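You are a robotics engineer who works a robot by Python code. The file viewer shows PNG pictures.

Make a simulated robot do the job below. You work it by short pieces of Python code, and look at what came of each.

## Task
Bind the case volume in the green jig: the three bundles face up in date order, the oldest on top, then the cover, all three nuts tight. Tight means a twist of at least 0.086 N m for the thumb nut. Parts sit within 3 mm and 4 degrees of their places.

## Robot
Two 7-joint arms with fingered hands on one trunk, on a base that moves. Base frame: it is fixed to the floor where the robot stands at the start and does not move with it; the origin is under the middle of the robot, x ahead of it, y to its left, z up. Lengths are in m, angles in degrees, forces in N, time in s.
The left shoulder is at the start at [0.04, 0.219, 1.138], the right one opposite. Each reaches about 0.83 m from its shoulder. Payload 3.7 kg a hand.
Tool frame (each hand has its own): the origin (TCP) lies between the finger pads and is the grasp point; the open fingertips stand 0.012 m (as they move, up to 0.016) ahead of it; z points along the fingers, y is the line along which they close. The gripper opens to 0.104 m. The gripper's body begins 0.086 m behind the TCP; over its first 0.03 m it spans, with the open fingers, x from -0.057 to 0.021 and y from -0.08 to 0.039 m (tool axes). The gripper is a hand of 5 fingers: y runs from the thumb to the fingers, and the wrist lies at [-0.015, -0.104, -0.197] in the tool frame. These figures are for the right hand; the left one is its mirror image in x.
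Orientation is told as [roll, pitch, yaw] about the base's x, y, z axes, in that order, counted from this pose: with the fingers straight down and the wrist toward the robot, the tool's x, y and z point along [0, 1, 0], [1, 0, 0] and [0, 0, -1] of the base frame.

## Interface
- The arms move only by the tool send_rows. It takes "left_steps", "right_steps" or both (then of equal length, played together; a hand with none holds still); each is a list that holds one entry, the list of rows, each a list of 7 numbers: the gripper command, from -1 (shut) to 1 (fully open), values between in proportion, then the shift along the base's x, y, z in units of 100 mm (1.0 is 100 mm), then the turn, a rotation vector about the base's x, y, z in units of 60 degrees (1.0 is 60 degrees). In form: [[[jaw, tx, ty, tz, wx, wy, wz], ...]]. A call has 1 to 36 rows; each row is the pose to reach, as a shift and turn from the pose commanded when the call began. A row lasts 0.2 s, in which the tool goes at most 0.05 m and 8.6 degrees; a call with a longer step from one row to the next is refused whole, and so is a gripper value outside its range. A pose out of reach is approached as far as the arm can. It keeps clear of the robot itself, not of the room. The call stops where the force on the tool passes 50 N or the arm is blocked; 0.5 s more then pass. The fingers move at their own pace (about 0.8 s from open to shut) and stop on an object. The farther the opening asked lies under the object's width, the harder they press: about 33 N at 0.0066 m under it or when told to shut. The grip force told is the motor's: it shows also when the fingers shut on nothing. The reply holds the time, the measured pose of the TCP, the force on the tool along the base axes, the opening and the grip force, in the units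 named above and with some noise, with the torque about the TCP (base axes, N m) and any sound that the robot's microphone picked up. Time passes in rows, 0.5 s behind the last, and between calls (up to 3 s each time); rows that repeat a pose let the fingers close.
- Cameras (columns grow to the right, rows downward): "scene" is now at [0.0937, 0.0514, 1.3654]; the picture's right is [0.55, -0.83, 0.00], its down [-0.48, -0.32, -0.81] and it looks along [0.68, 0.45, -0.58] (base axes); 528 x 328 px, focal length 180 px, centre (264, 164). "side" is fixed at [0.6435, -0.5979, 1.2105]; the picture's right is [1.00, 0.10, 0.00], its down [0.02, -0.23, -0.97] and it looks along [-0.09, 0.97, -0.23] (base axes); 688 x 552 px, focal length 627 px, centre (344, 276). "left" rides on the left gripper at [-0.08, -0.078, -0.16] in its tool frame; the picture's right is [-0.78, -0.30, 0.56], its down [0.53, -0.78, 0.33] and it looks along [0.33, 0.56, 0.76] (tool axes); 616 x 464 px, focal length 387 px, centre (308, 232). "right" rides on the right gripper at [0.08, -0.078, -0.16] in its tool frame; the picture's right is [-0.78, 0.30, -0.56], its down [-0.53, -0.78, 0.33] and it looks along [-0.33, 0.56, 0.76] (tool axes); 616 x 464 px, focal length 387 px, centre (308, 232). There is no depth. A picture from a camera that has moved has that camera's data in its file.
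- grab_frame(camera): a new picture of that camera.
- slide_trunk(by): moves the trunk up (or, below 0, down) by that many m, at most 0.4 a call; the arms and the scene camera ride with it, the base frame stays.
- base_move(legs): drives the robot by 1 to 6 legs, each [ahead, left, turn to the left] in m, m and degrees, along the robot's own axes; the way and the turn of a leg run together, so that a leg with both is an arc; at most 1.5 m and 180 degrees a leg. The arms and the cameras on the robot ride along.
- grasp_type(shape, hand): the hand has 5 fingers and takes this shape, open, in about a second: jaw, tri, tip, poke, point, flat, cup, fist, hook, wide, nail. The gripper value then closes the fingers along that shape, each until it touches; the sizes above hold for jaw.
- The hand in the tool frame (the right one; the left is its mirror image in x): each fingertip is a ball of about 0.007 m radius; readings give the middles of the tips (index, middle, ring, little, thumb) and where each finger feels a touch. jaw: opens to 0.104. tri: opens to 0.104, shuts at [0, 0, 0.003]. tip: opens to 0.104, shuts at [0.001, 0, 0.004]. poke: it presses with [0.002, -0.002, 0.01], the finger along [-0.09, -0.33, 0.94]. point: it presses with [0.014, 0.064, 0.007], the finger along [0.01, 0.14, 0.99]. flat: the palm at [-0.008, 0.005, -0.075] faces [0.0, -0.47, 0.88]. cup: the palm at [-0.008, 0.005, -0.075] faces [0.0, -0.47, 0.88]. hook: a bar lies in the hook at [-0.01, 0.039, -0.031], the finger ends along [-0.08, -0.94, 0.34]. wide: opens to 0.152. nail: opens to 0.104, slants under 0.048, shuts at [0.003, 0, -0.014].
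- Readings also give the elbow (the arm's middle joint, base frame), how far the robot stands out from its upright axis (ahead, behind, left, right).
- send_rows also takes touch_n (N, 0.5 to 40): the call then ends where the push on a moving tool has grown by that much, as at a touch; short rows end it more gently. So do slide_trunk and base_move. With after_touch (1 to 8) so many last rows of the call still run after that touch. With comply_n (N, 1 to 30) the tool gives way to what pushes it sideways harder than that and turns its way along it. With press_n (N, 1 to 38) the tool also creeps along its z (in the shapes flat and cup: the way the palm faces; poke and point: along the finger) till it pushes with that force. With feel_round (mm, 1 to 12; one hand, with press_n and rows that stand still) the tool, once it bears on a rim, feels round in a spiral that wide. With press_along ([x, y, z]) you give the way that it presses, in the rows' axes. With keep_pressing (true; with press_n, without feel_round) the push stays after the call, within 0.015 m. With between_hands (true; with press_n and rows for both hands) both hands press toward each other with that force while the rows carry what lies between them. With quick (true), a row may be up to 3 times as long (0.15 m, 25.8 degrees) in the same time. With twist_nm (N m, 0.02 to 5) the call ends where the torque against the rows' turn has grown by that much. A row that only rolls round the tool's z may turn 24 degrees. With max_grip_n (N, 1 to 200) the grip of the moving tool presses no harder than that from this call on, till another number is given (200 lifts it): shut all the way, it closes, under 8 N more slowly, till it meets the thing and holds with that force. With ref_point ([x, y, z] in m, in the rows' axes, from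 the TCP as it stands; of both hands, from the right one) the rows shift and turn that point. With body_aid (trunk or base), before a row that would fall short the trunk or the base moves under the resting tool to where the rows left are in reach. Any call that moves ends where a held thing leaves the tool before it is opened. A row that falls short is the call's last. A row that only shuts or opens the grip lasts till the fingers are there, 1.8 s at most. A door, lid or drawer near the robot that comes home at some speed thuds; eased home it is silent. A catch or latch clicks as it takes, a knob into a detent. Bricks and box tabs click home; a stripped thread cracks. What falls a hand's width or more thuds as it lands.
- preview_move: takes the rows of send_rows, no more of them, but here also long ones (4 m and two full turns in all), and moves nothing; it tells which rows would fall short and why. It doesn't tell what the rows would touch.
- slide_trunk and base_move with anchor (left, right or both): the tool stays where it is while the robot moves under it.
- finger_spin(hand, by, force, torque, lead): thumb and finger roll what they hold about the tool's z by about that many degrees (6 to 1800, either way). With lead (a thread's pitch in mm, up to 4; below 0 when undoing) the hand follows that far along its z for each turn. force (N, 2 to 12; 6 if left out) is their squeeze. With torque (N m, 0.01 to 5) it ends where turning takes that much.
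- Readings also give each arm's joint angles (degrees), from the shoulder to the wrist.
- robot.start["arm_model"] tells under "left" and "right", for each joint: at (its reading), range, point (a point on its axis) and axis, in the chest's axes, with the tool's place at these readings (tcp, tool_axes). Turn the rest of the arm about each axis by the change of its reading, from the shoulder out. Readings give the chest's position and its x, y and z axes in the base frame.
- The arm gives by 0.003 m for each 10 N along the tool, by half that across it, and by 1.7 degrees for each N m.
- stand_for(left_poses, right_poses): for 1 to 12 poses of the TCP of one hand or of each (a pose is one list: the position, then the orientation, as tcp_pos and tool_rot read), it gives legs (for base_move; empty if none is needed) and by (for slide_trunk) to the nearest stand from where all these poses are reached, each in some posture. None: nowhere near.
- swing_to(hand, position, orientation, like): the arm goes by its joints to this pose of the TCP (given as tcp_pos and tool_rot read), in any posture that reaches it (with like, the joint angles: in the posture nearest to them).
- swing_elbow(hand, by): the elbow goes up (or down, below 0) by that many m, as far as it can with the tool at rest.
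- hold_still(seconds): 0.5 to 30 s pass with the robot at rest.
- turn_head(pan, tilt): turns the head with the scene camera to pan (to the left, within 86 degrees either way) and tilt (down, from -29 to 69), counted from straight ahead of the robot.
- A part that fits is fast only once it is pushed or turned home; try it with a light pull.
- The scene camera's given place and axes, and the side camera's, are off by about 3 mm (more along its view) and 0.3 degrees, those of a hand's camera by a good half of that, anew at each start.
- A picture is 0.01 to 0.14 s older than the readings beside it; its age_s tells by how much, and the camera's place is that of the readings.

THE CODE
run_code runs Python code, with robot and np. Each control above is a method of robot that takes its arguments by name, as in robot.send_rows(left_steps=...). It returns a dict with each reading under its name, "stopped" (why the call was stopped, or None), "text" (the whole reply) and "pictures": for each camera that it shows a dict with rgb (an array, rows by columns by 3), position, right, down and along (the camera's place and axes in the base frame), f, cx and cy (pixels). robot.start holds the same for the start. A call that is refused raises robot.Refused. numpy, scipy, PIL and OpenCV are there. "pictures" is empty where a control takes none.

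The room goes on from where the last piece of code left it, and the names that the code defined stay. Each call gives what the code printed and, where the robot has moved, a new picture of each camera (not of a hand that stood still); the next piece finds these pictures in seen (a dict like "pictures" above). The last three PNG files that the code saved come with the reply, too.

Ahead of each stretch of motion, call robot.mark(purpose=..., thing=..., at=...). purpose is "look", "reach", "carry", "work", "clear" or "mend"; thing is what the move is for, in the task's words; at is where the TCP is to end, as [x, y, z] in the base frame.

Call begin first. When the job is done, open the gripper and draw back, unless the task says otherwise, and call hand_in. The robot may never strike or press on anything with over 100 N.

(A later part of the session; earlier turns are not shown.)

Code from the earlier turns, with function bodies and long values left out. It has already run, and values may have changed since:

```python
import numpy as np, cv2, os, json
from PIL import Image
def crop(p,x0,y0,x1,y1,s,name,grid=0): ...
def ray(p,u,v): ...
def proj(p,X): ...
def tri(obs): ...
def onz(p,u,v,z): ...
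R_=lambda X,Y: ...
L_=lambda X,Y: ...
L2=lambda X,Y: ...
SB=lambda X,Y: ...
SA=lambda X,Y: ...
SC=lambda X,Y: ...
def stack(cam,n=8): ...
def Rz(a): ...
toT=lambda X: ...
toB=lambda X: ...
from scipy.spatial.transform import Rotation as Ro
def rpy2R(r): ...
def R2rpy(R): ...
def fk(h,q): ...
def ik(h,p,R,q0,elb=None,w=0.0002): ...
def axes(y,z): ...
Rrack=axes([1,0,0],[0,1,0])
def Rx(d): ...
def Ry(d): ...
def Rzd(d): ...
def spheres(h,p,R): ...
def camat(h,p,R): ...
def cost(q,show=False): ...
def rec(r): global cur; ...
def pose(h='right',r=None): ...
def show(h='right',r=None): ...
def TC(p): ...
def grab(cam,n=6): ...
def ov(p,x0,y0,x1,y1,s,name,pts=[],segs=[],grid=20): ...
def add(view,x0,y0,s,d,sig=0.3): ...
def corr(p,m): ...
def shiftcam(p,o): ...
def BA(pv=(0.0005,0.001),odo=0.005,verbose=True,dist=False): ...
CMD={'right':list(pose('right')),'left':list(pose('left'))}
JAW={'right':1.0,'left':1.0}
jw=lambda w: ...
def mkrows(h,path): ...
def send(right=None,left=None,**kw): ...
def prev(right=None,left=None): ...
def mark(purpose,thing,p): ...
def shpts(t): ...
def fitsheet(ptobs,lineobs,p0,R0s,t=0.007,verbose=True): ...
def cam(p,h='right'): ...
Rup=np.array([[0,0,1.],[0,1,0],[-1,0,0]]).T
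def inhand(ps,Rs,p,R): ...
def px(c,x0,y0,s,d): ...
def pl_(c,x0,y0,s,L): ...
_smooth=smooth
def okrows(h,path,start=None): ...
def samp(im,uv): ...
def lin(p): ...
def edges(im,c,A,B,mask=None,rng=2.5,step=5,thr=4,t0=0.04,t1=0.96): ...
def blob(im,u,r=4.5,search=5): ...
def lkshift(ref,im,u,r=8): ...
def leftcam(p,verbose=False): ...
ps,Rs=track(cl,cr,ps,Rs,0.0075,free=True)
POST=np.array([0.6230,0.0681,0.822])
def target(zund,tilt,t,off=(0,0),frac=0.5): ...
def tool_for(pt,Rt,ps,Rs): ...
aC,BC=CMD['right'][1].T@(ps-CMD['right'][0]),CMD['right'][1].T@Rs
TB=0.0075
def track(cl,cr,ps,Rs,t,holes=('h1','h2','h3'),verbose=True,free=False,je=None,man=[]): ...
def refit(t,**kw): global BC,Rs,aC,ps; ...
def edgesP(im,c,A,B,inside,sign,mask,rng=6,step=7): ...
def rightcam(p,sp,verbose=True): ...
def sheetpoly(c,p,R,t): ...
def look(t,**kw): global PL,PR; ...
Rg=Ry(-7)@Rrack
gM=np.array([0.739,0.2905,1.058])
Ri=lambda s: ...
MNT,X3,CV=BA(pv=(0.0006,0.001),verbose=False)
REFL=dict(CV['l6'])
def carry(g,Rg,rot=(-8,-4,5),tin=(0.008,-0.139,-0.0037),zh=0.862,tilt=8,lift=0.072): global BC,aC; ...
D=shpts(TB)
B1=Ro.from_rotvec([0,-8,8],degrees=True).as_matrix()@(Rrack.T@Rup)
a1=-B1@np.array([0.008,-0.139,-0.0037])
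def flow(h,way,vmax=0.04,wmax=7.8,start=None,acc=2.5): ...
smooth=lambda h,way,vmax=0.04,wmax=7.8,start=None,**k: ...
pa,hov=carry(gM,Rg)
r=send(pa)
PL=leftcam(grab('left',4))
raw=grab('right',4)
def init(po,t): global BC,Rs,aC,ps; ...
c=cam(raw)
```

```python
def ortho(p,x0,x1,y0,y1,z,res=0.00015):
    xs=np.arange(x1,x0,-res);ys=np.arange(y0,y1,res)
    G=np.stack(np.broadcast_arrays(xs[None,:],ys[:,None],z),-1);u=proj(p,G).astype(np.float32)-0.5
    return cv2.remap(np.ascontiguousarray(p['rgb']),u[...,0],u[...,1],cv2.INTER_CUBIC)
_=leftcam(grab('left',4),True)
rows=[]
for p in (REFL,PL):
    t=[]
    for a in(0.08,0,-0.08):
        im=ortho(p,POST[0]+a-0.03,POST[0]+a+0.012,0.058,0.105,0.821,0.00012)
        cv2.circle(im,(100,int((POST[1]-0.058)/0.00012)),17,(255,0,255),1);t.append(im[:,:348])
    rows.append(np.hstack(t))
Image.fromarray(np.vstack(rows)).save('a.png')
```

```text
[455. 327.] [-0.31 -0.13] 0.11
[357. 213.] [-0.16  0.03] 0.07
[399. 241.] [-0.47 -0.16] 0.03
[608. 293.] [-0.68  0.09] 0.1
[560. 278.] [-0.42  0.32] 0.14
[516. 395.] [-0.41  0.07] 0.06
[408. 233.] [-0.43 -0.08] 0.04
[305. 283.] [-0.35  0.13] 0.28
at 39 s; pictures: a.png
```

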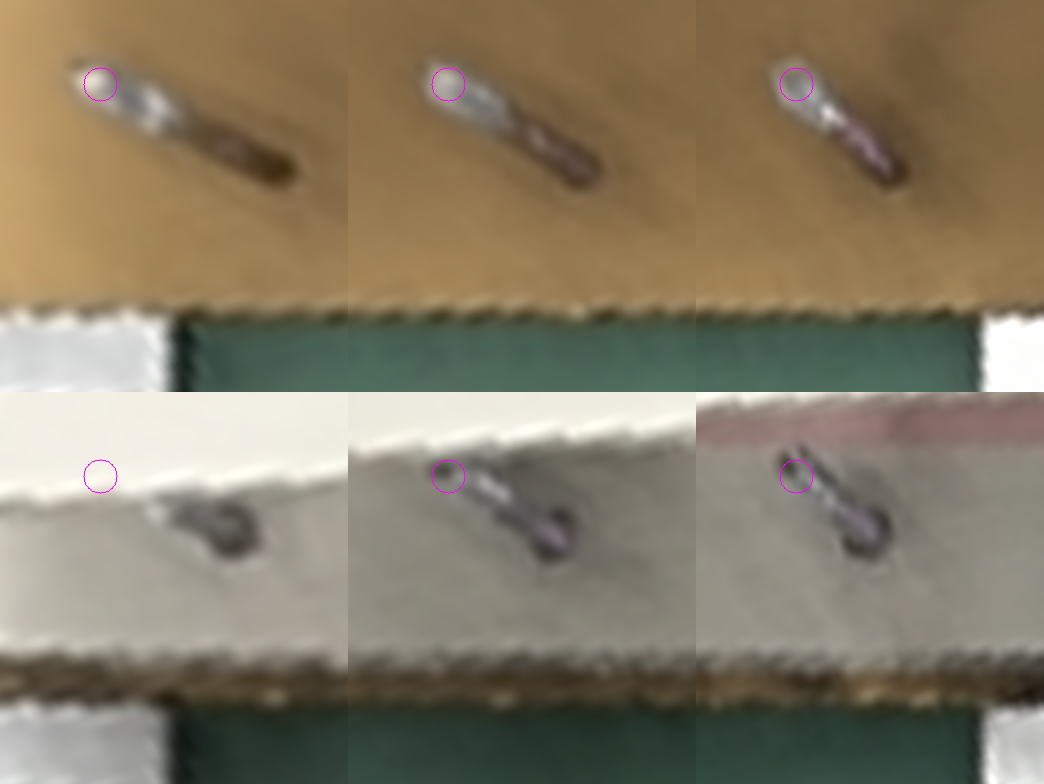

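```python
POST=np.array([0.6230,0.0681,0.823])
p,R=tool_for(*target(0.8275,9.3,TB,frac=0.7),ps,Rs);print(p)
mark('carry','bundle 17 MAR',p)
r=send(smooth('right',[(-1,p,R)],vmax=0.014))
look(TB)
```

```text
[ 0.6312 -0.0651  0.8515]
t 41.5 stopped None | T pos [ 0.63   -0.0674  0.8516] rpy [94.7 82.  -2.1] F [ 0.76  0.08 -2.6 ] M [-0.205 -0.02   0.   ] open 0.0017 gf 32.7 q [20.9, 68.2, -42.4, 106.9, 114.1, -44.1, 102.5] elbow [ 0.341 -0.414  1.02 ]
before [1.59, -0.57, 1.08, -1.24, -0.35] after [0.44, 0.21, -0.75, -0.73, 0.13] moved [-0.97  0.52 -0.02] [-0.04  0.07 -0.02]
holes px [-0.1   0.    0.06  0.01  0.    0.02] edges {'lbLbR': (12, -0.15), 'ltLbL': (35, 0.17), 'ltRbR': (11, 0.06), 'ltRtL': (21, 0.12), 'rbLbR': (15, 0.09), 'rtLbL': (40, -0.08), 'rtRtL': (17, -0.1), 'rtRbbRb': (33, -0.1)}
cam shift [-0.68 -0.36  0.24] [ 0.03 -0.04  0.03] dims [ 0. -0. -0.]
sheet [0.626  0.0708 0.836 ] rot [-8.65 -0.57 -0.88]
hole centres minus post tips (mm): [[3.0, 1.0, 10.2], [3.0, 2.1, 9.3], [3.1, 3.3, 8.4]]
in hand [-0.023   0.0138  0.1342] [-8.8  -6.4   7.07]
at 41 s; pictures: scene, right, side, a.png, b.png
```

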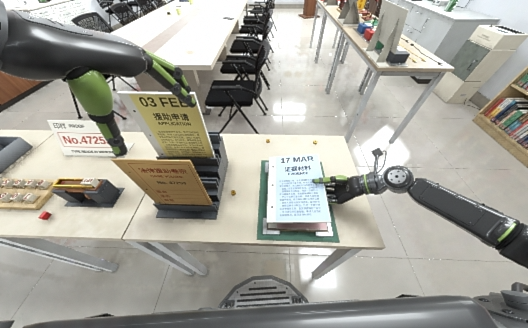

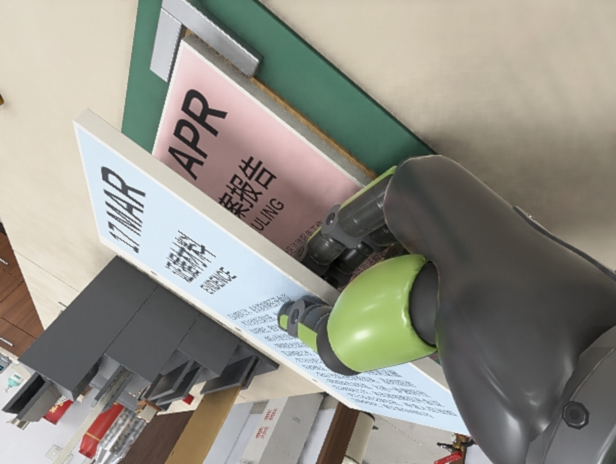

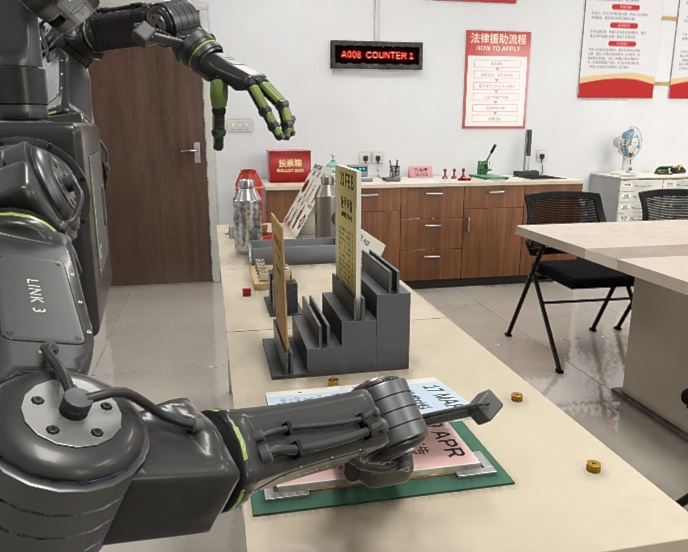

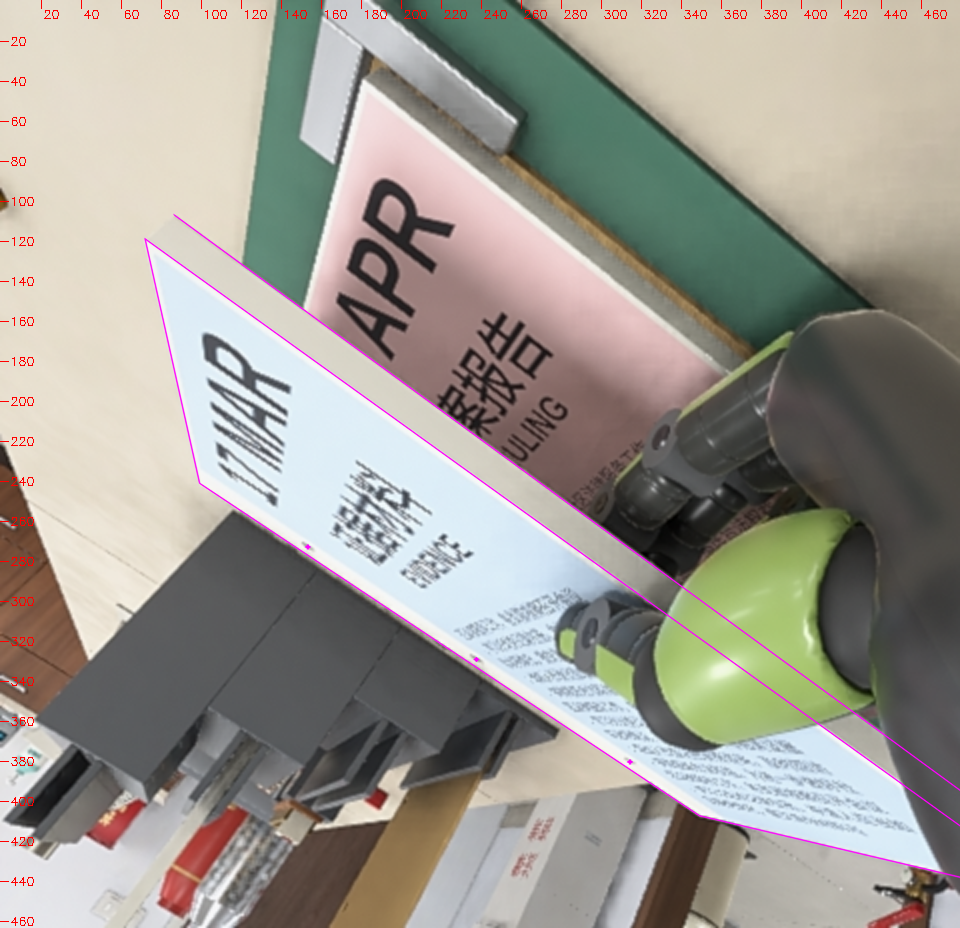

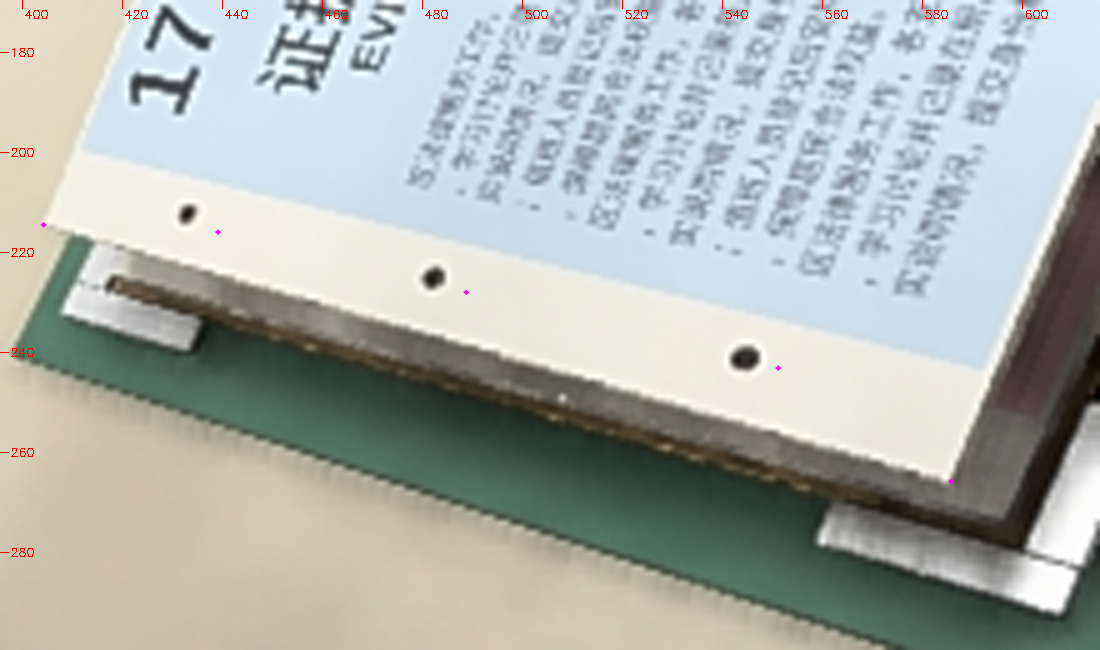

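```python
def tgt(z,tilt,t,yaw=0,off=(0,0),frac=0.7):
    p,R=target(z,tilt,t,off,frac);return tool_for(p,Rzd(yaw)@R,ps,Rs)
r=send([(-1,*tgt(0.8265,9.3,TB,0.15,(-0.0003,0))),(-1,*tgt(0.8242,9.6,TB,0.2,(-0.0004,0)))])
look(TB)
```

```text
t 42.3 stopped None | T pos [ 0.6296 -0.0673  0.8484] rpy [88.5 82.5 -7. ] F [ 0.76  0.08 -2.6 ] M [-0.184  0.015 -0.01 ] open 0.0017 gf 33.2 q [21.9, 67.8, -42.8, 106.3, 113.4, -45.9, 102.8] elbow [ 0.337 -0.416  1.018]
before [1.99, 1.57, 1.67, 0.91, 1.08] after [0.52, 0.26, -0.67, -0.73, -0.2] moved [-1.26 -0.7  -0.52] [-0.02  0.1  -0.02]
holes px [-0.01 -0.   -0.03  0.05  0.02 -0.  ] edges {'lbLbR': (10, -0.11), 'ltLbL': (35, 0.16), 'ltRbR': (11, -0.12), 'ltRtL': (21, 0.11), 'rbLbR': (15, -0.06), 'rtLbL': (40, 0.02), 'rtRtL': (17, -0.21), 'rtRbbRb': (33, -0.06)}
cam shift [-0.7  -0.17 -0.32] [ 0.01 -0.04  0.01] dims [ 0. -0. -0.]
sheet [0.6232 0.0702 0.8316] rot [-9.5  -0.36  0.07]
hole centres minus post tips (mm): [[0.3, 1.7, 5.4], [0.3, 1.5, 4.9], [0.3, 1.4, 4.4]]
in hand [-0.0225  0.0138  0.1355] [-8.69 -6.26  6.73]
at 42 s; pictures: scene, right, side, a.png, b.png
```

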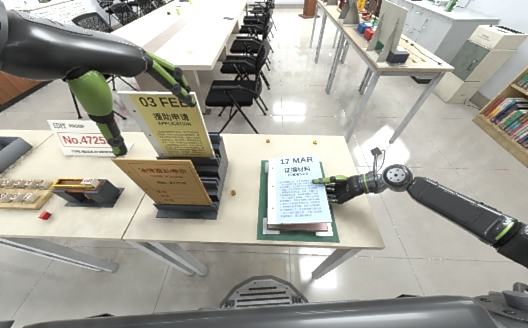

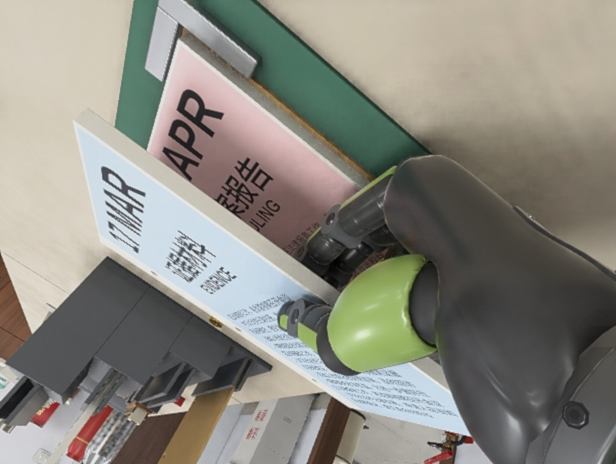

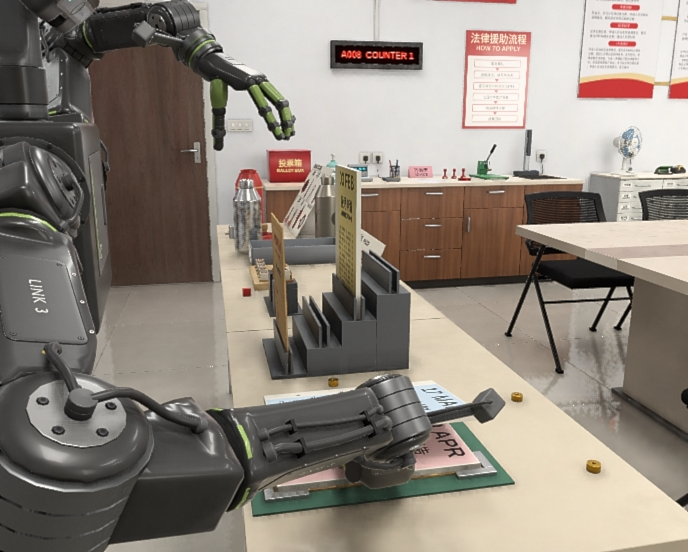

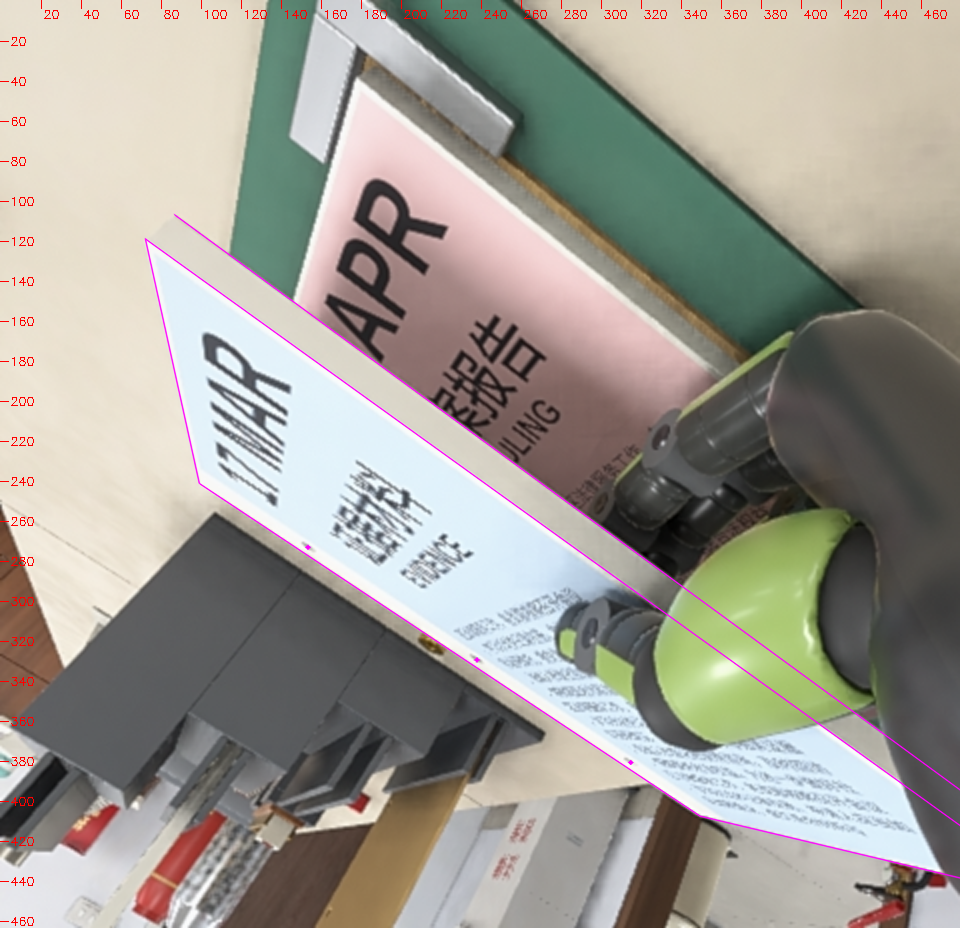

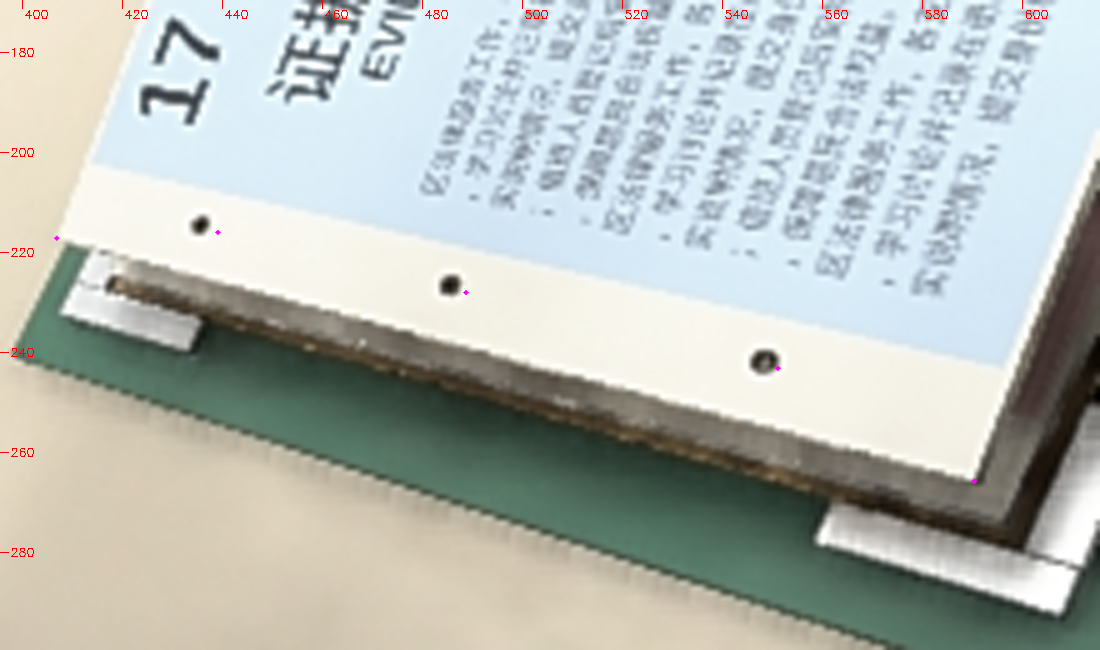

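```python
seq=[(0.8238,9.6),(0.8215,9.9),(0.819,10.4),(0.8165,11.1),(0.814,11.9)]
path=[(-1,*tgt(z,tl,TB,0,(0,-0.0002),0.6)) for z,tl in seq]
print([q[1] for q in path],CMD['right'][0])
r=send(path,touch_n=3)
look(TB,holes=())
```

```text
[array([ 0.63  , -0.0681,  0.849 ]), array([ 0.63  , -0.068 ,  0.8474]), array([ 0.63  , -0.0678,  0.8461]), array([ 0.63  , -0.0675,  0.8452]), array([ 0.63  , -0.0671,  0.8446])] [ 0.6304 -0.0665  0.8492]
t 43.7 stopped None | T pos [ 0.6291 -0.0689  0.8451] rpy [ 69.7  82.1 -25.7] F [ 0.82 -0.05 -2.2 ] M [-0.161 -0.013 -0.02 ] open 0.0016 gf 32.8 q [23.4, 68.1, -44.1, 107.0, 110.0, -46.4, 106.2] elbow [ 0.342 -0.413  1.021]
before [1.54, -0.3, 1.05, -1.18, -0.56] after [0.48, 0.24, -0.62, -0.74, -0.06] moved [-0.93  0.22  0.21] [-0.04  0.06 -0.03]
holes px [] edges {'lbLbR': (9, -0.12), 'ltLbL': (35, 0.07), 'ltRbR': (10, -0.15), 'ltRtL': (21, 0.1), 'rbLbR': (15, -0.0), 'rtLbL': (40, 0.03), 'rtRtL': (17, -0.1), 'rtRbbRb': (33, -0.05)}
cam shift [-0.78 -0.03 -0.07] [ 0.01 -0.04  0.01] dims [ 0. -0. -0.]
sheet [0.6231 0.0682 0.8216] rot [-12.04  -0.11   0.11]
hole centres minus post tips (mm): [[0.1, -0.5, -4.9], [0.1, -0.7, -5.0], [0.1, -0.8, -5.2]]
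in hand [-0.0224  0.0135  0.1349] [-8.81 -6.37  6.61]
at 44 s; pictures: scene, right, side, a.png, b.png
```

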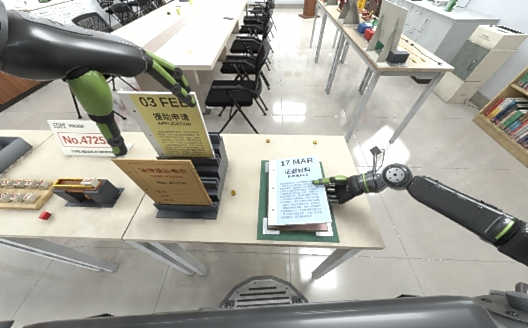

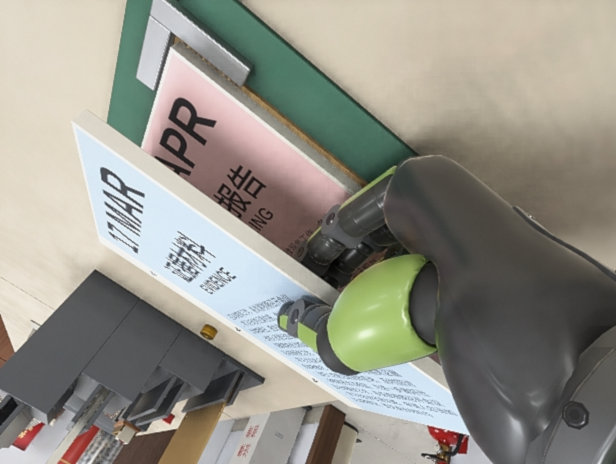

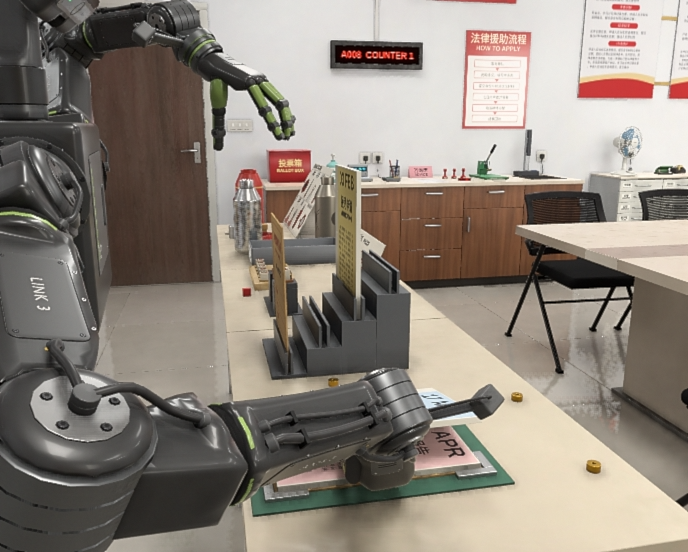

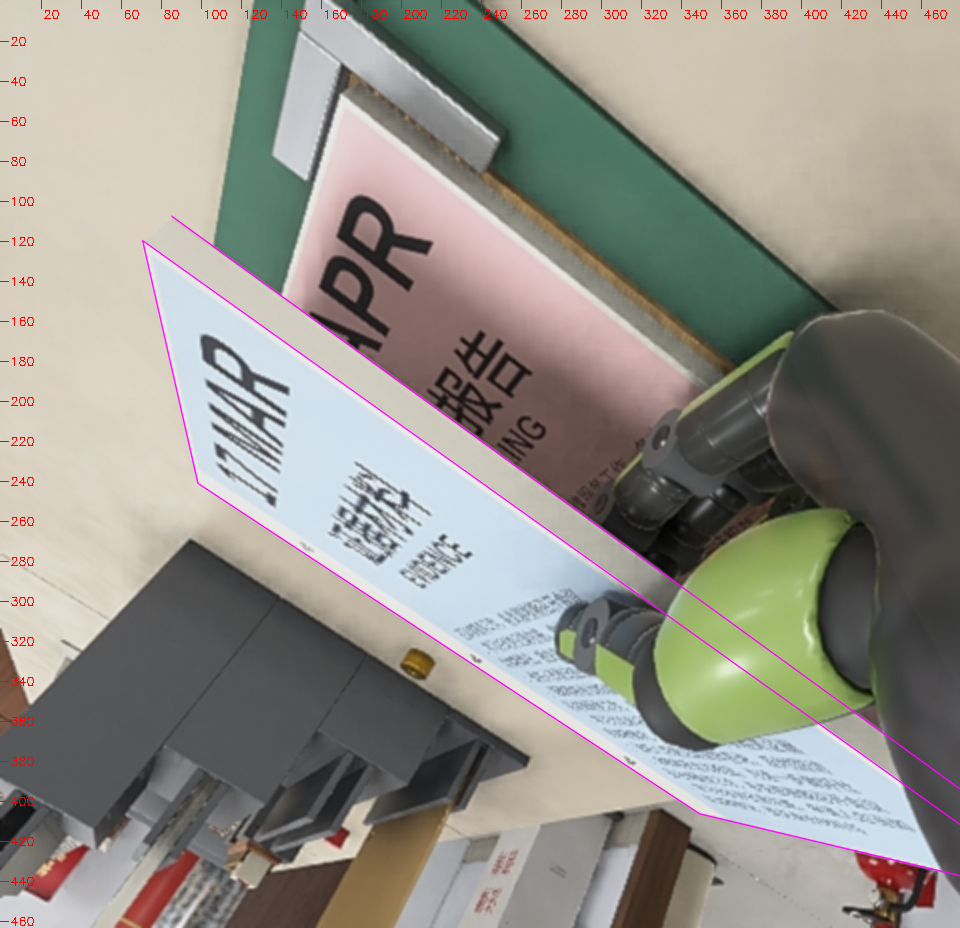

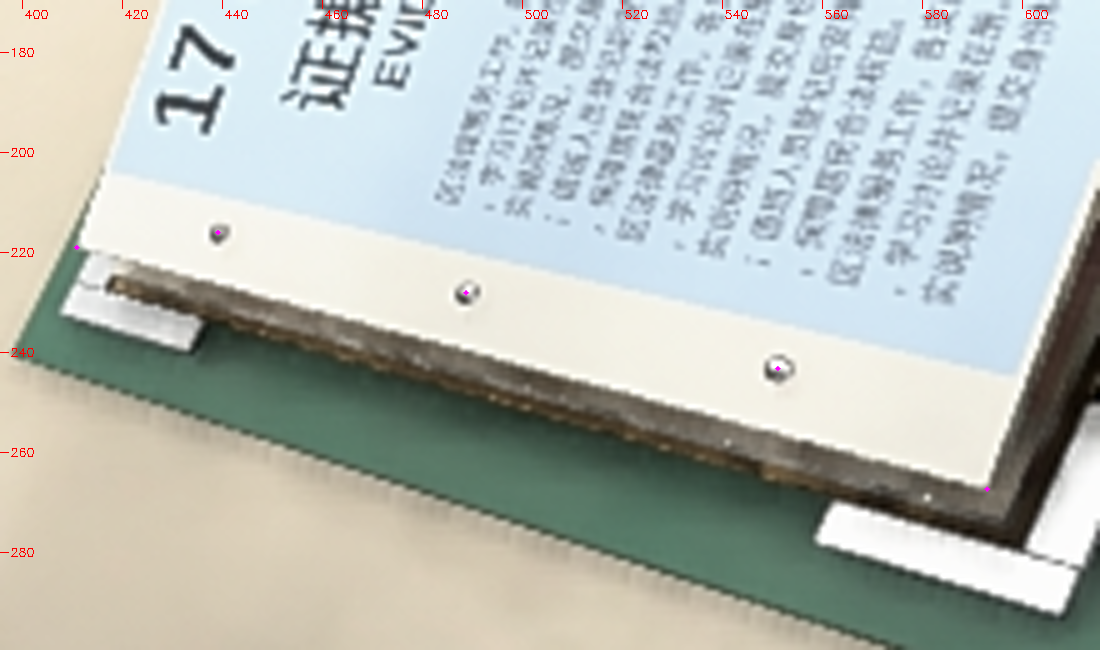

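```python
def release(name,back=0.060,dzs=1.0,w=0.017,amax=26):
    p,R=CMD['right']
    seq=[(0,-0.0,4),(-0.14,-0.002,9),(-0.32,-0.006,15),(-0.5,-0.011,20),(-0.68,-0.015,24),(-0.86,-0.016,26),(-1,-0.014,26)]
    path=[(jw(w),p+[0,s*back,dz*dzs],Rx(-a*amax/26)@R) for s,dz,a in seq]
    mark('clear',name,path[-1][1]);return send(path,touch_n=6)
r=release('bundle 17 MAR')
PL=leftcam(grab('left',4));PR=cam(grab('right',4))
crop(PL,376,120,616,320,4.5,'a.png',20);ov(PR,0,300,260,464,4,'b.png',[POST+[a,0,0.8018-POST[2]] for a in(0.08,0,-0.08)]+[POST+[a,0,0] for a in(0.08,0,-0.08)])
```

```text
t 46.9 stopped None | T pos [ 0.6301 -0.1301  0.8317] rpy [ 17.8  59.9 -75.8] F [-0.79 -0.17 -0.1 ] M [ 0.029 -0.009  0.   ] open 0.0166 gf 0.0 q [34.0, 72.8, -48.9, 112.7, 85.4, -61.3, 125.5] elbow [ 0.349 -0.421  1.055]
at 47 s; pictures: scene, right, side, a.png, b.png
```

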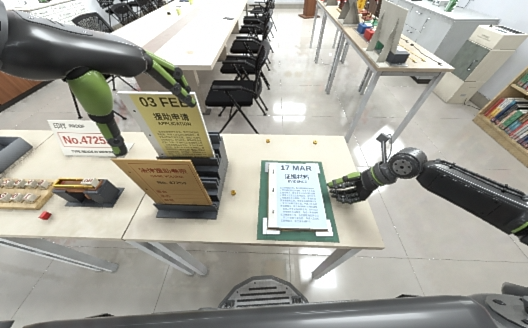

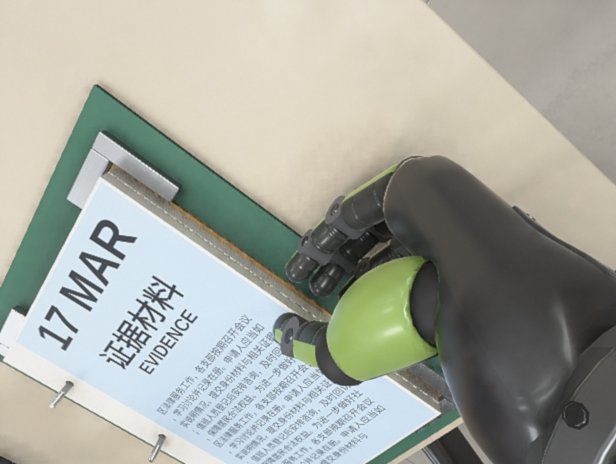

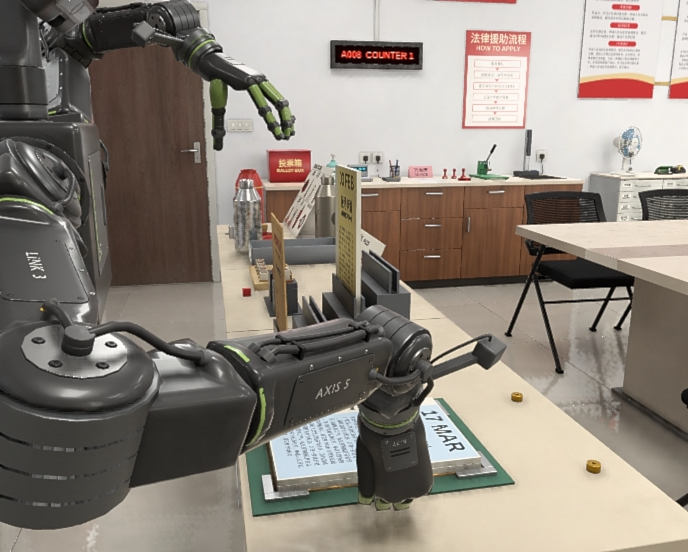

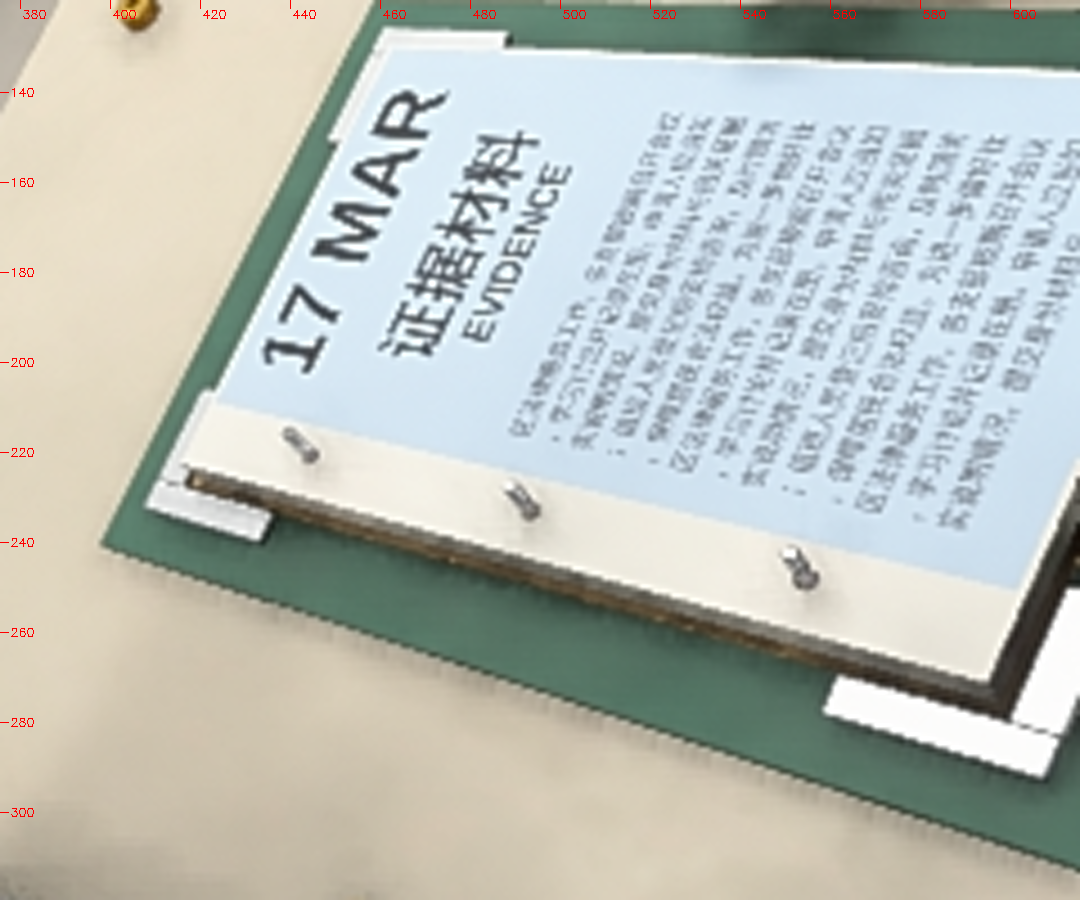

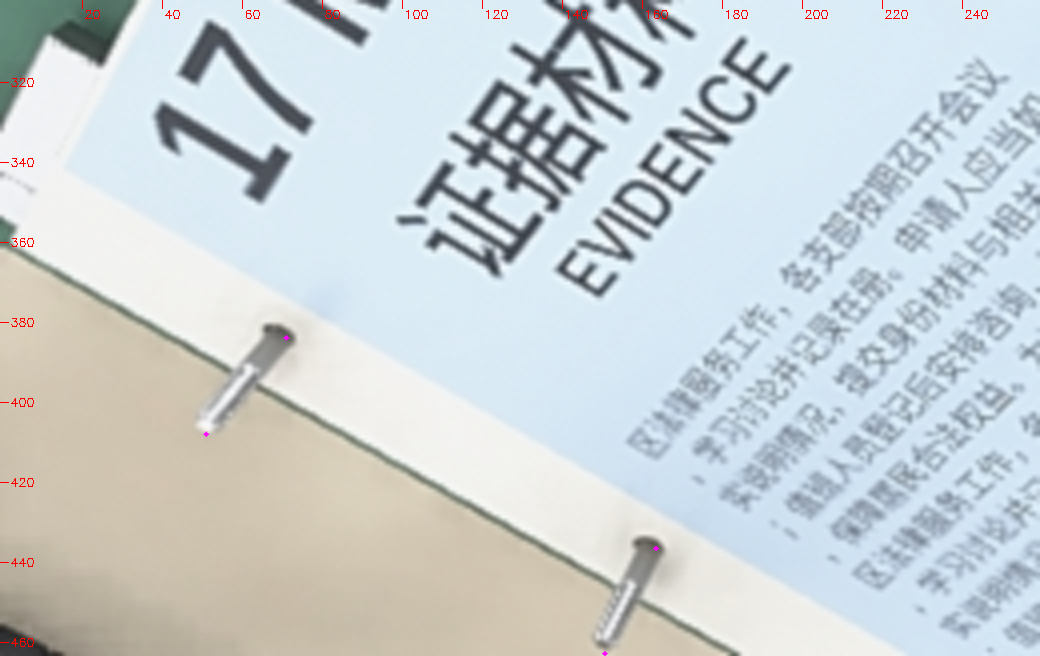

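```python
def reach(g,Rg,w=0.026,ymid=0.04):
    p,R=CMD['right'];rv=Ro.from_matrix(Rg@R.T).as_rotvec();Ri=lambda s:Ro.from_rotvec(rv*s).as_matrix()@R
    zm=max(0.935,p[2]+0.06+(g[2]-p[2]-0.06)*0.7)
    way=[(jw(0.02),p+[0.1*(g[0]-p[0]),0.0,0.055],Ri(0.15)),(jw(w),np.array([p[0]+0.65*(g[0]-p[0]),ymid,zm]),Ri(0.65)),(jw(w),g+[0,-0.085,0],Rg),(jw(w),g,Rg)]
    return smooth('right',way,vmax=0.036)
gF=np.array([0.6775,0.288,1.0135])
pa=reach(gF,Rg);r=prev(pa)
mark('reach','bundle 03 FEB',gF)
r=send(pa)
raw=grab('right',3);ov(cam(raw),0,0,616,464,2,'a.png',[X3['FtR'],X3['FtRb'],X3['FtL']])
```

```text
every row is in reach
right fingertips at the last pose, as now bent (base frame): [[0.574, 0.483, 1.022], [0.576, 0.484, 1.006], [0.58, 0.481, 0.988], [0.587, 0.469, 0.973], [0.545, 0.473, 1.012]]
t 52.0 stopped None | T pos [0.6766 0.2862 1.0137] rpy [90.  -6.8 -0.1] F [-0.22 -0.04 -0.6 ] M [ 0.01  -0.003 -0.02 ] open 0.0243 gf 0.0 q [34.9, 10.4, -51.9, 101.8, 3.8, -22.2, 114.0] elbow [ 0.446 -0.157  0.886]
at 52 s; pictures: scene, right, side, a.png
```

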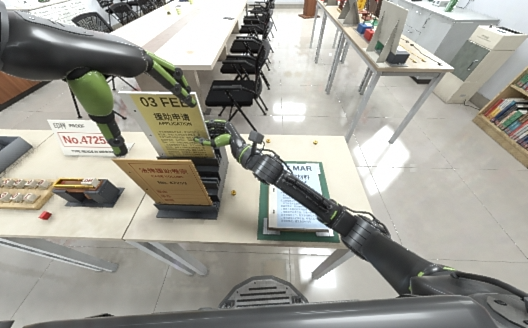

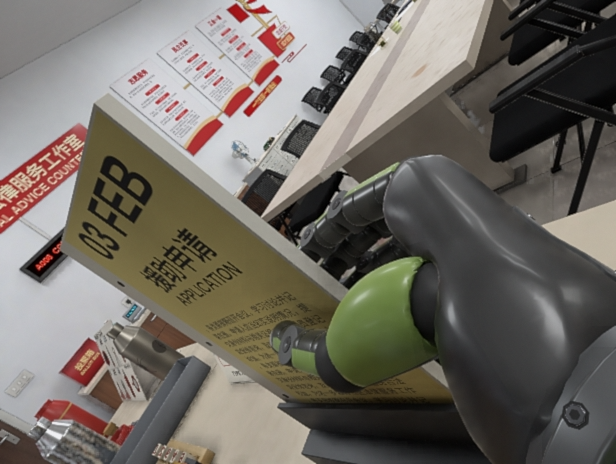

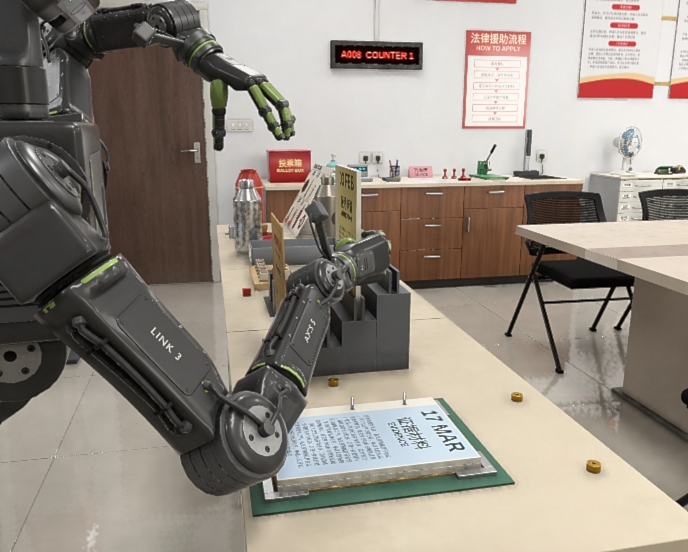

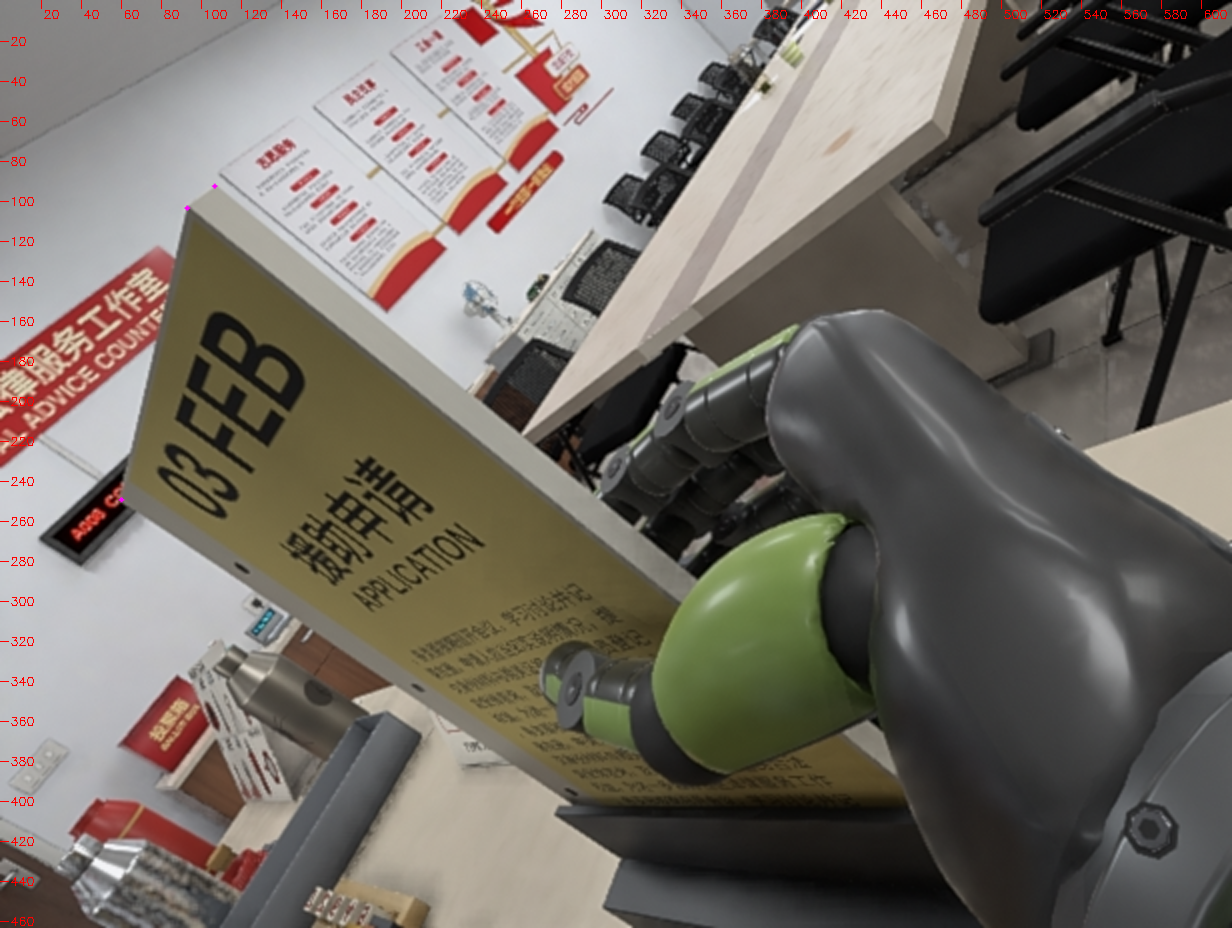

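```python
r=send([(-1,gF,Rg)]);print(r['right_fingertips'],r.get('right_touch'))
pa,hov=carry(gF,Rg,rot=(-9,-7,7),tin=(0.008,-0.140,-0.003),zh=0.858,tilt=11);print(len(pa),hov)
mark('carry','bundle 03 FEB',hov)
if r['right_gripper_force']>25 and r.get('right_touch'):
    r=send(pa);print(r['right_fingertips'],r.get('right_touch'))
PL=leftcam(grab('left',4));raw=grab('right',4)
crop(raw,0,0,480,464,2,'a.png',20);crop(PL,376,50,616,320,4,'b.png',20)
```

```text
t 53.3 stopped None | T pos [0.6759 0.2882 1.0137] rpy [89.9 -6.8 -0.1] F [-0.42  0.66  0.1 ] M [ 0.013 -0.025 -0.04 ] open 0.0038 gf 33.1 q [34.8, 10.3, -51.9, 101.8, 3.7, -22.3, 114.0] elbow [ 0.444 -0.155  0.885]
[[0.0068, 0.0062, 0.0045], [-0.0112, 0.0062, 0.0023], [-0.028, 0.004, 0.001], [-0.0421, 0.0049, -0.0124], [0.0, -0.0124, 0.0032]] [[0.007, 0.0022, 0.0045], [-0.0097, 0.0004, 0.0031], [-0.0281, -0.0006, 0.0012], None, [-0.0006, -0.0063, 0.0032]]
22 [ 0.631  -0.0699  0.8818]
t 59.0 stopped None | T pos [ 0.6313 -0.0704  0.8817] rpy [ 78.5  82.1 -17.9] F [-0.1   0.03 -2.9 ] M [-0.171 -0.01   0.01 ] open 0.0 gf 32.9 q [58.3, 76.4, -82.6, 110.4, 125.6, -36.8, 100.6] elbow [ 0.363 -0.428  1.094]
[[0.0059, 0.006, 0.0044], [-0.0094, 0.0042, 0.0028], [-0.0268, 0.0041, 0.0009], [-0.0414, 0.0029, -0.0127], [0.0005, -0.0107, 0.0032]] [[0.0075, 0.0024, 0.0051], [-0.0101, 0.0014, 0.0039], [-0.0267, -0.0005, 0.0018], None, [-0.0006, -0.0071, 0.0023]]
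at 59 s; pictures: scene, right, side, a.png, b.png
```

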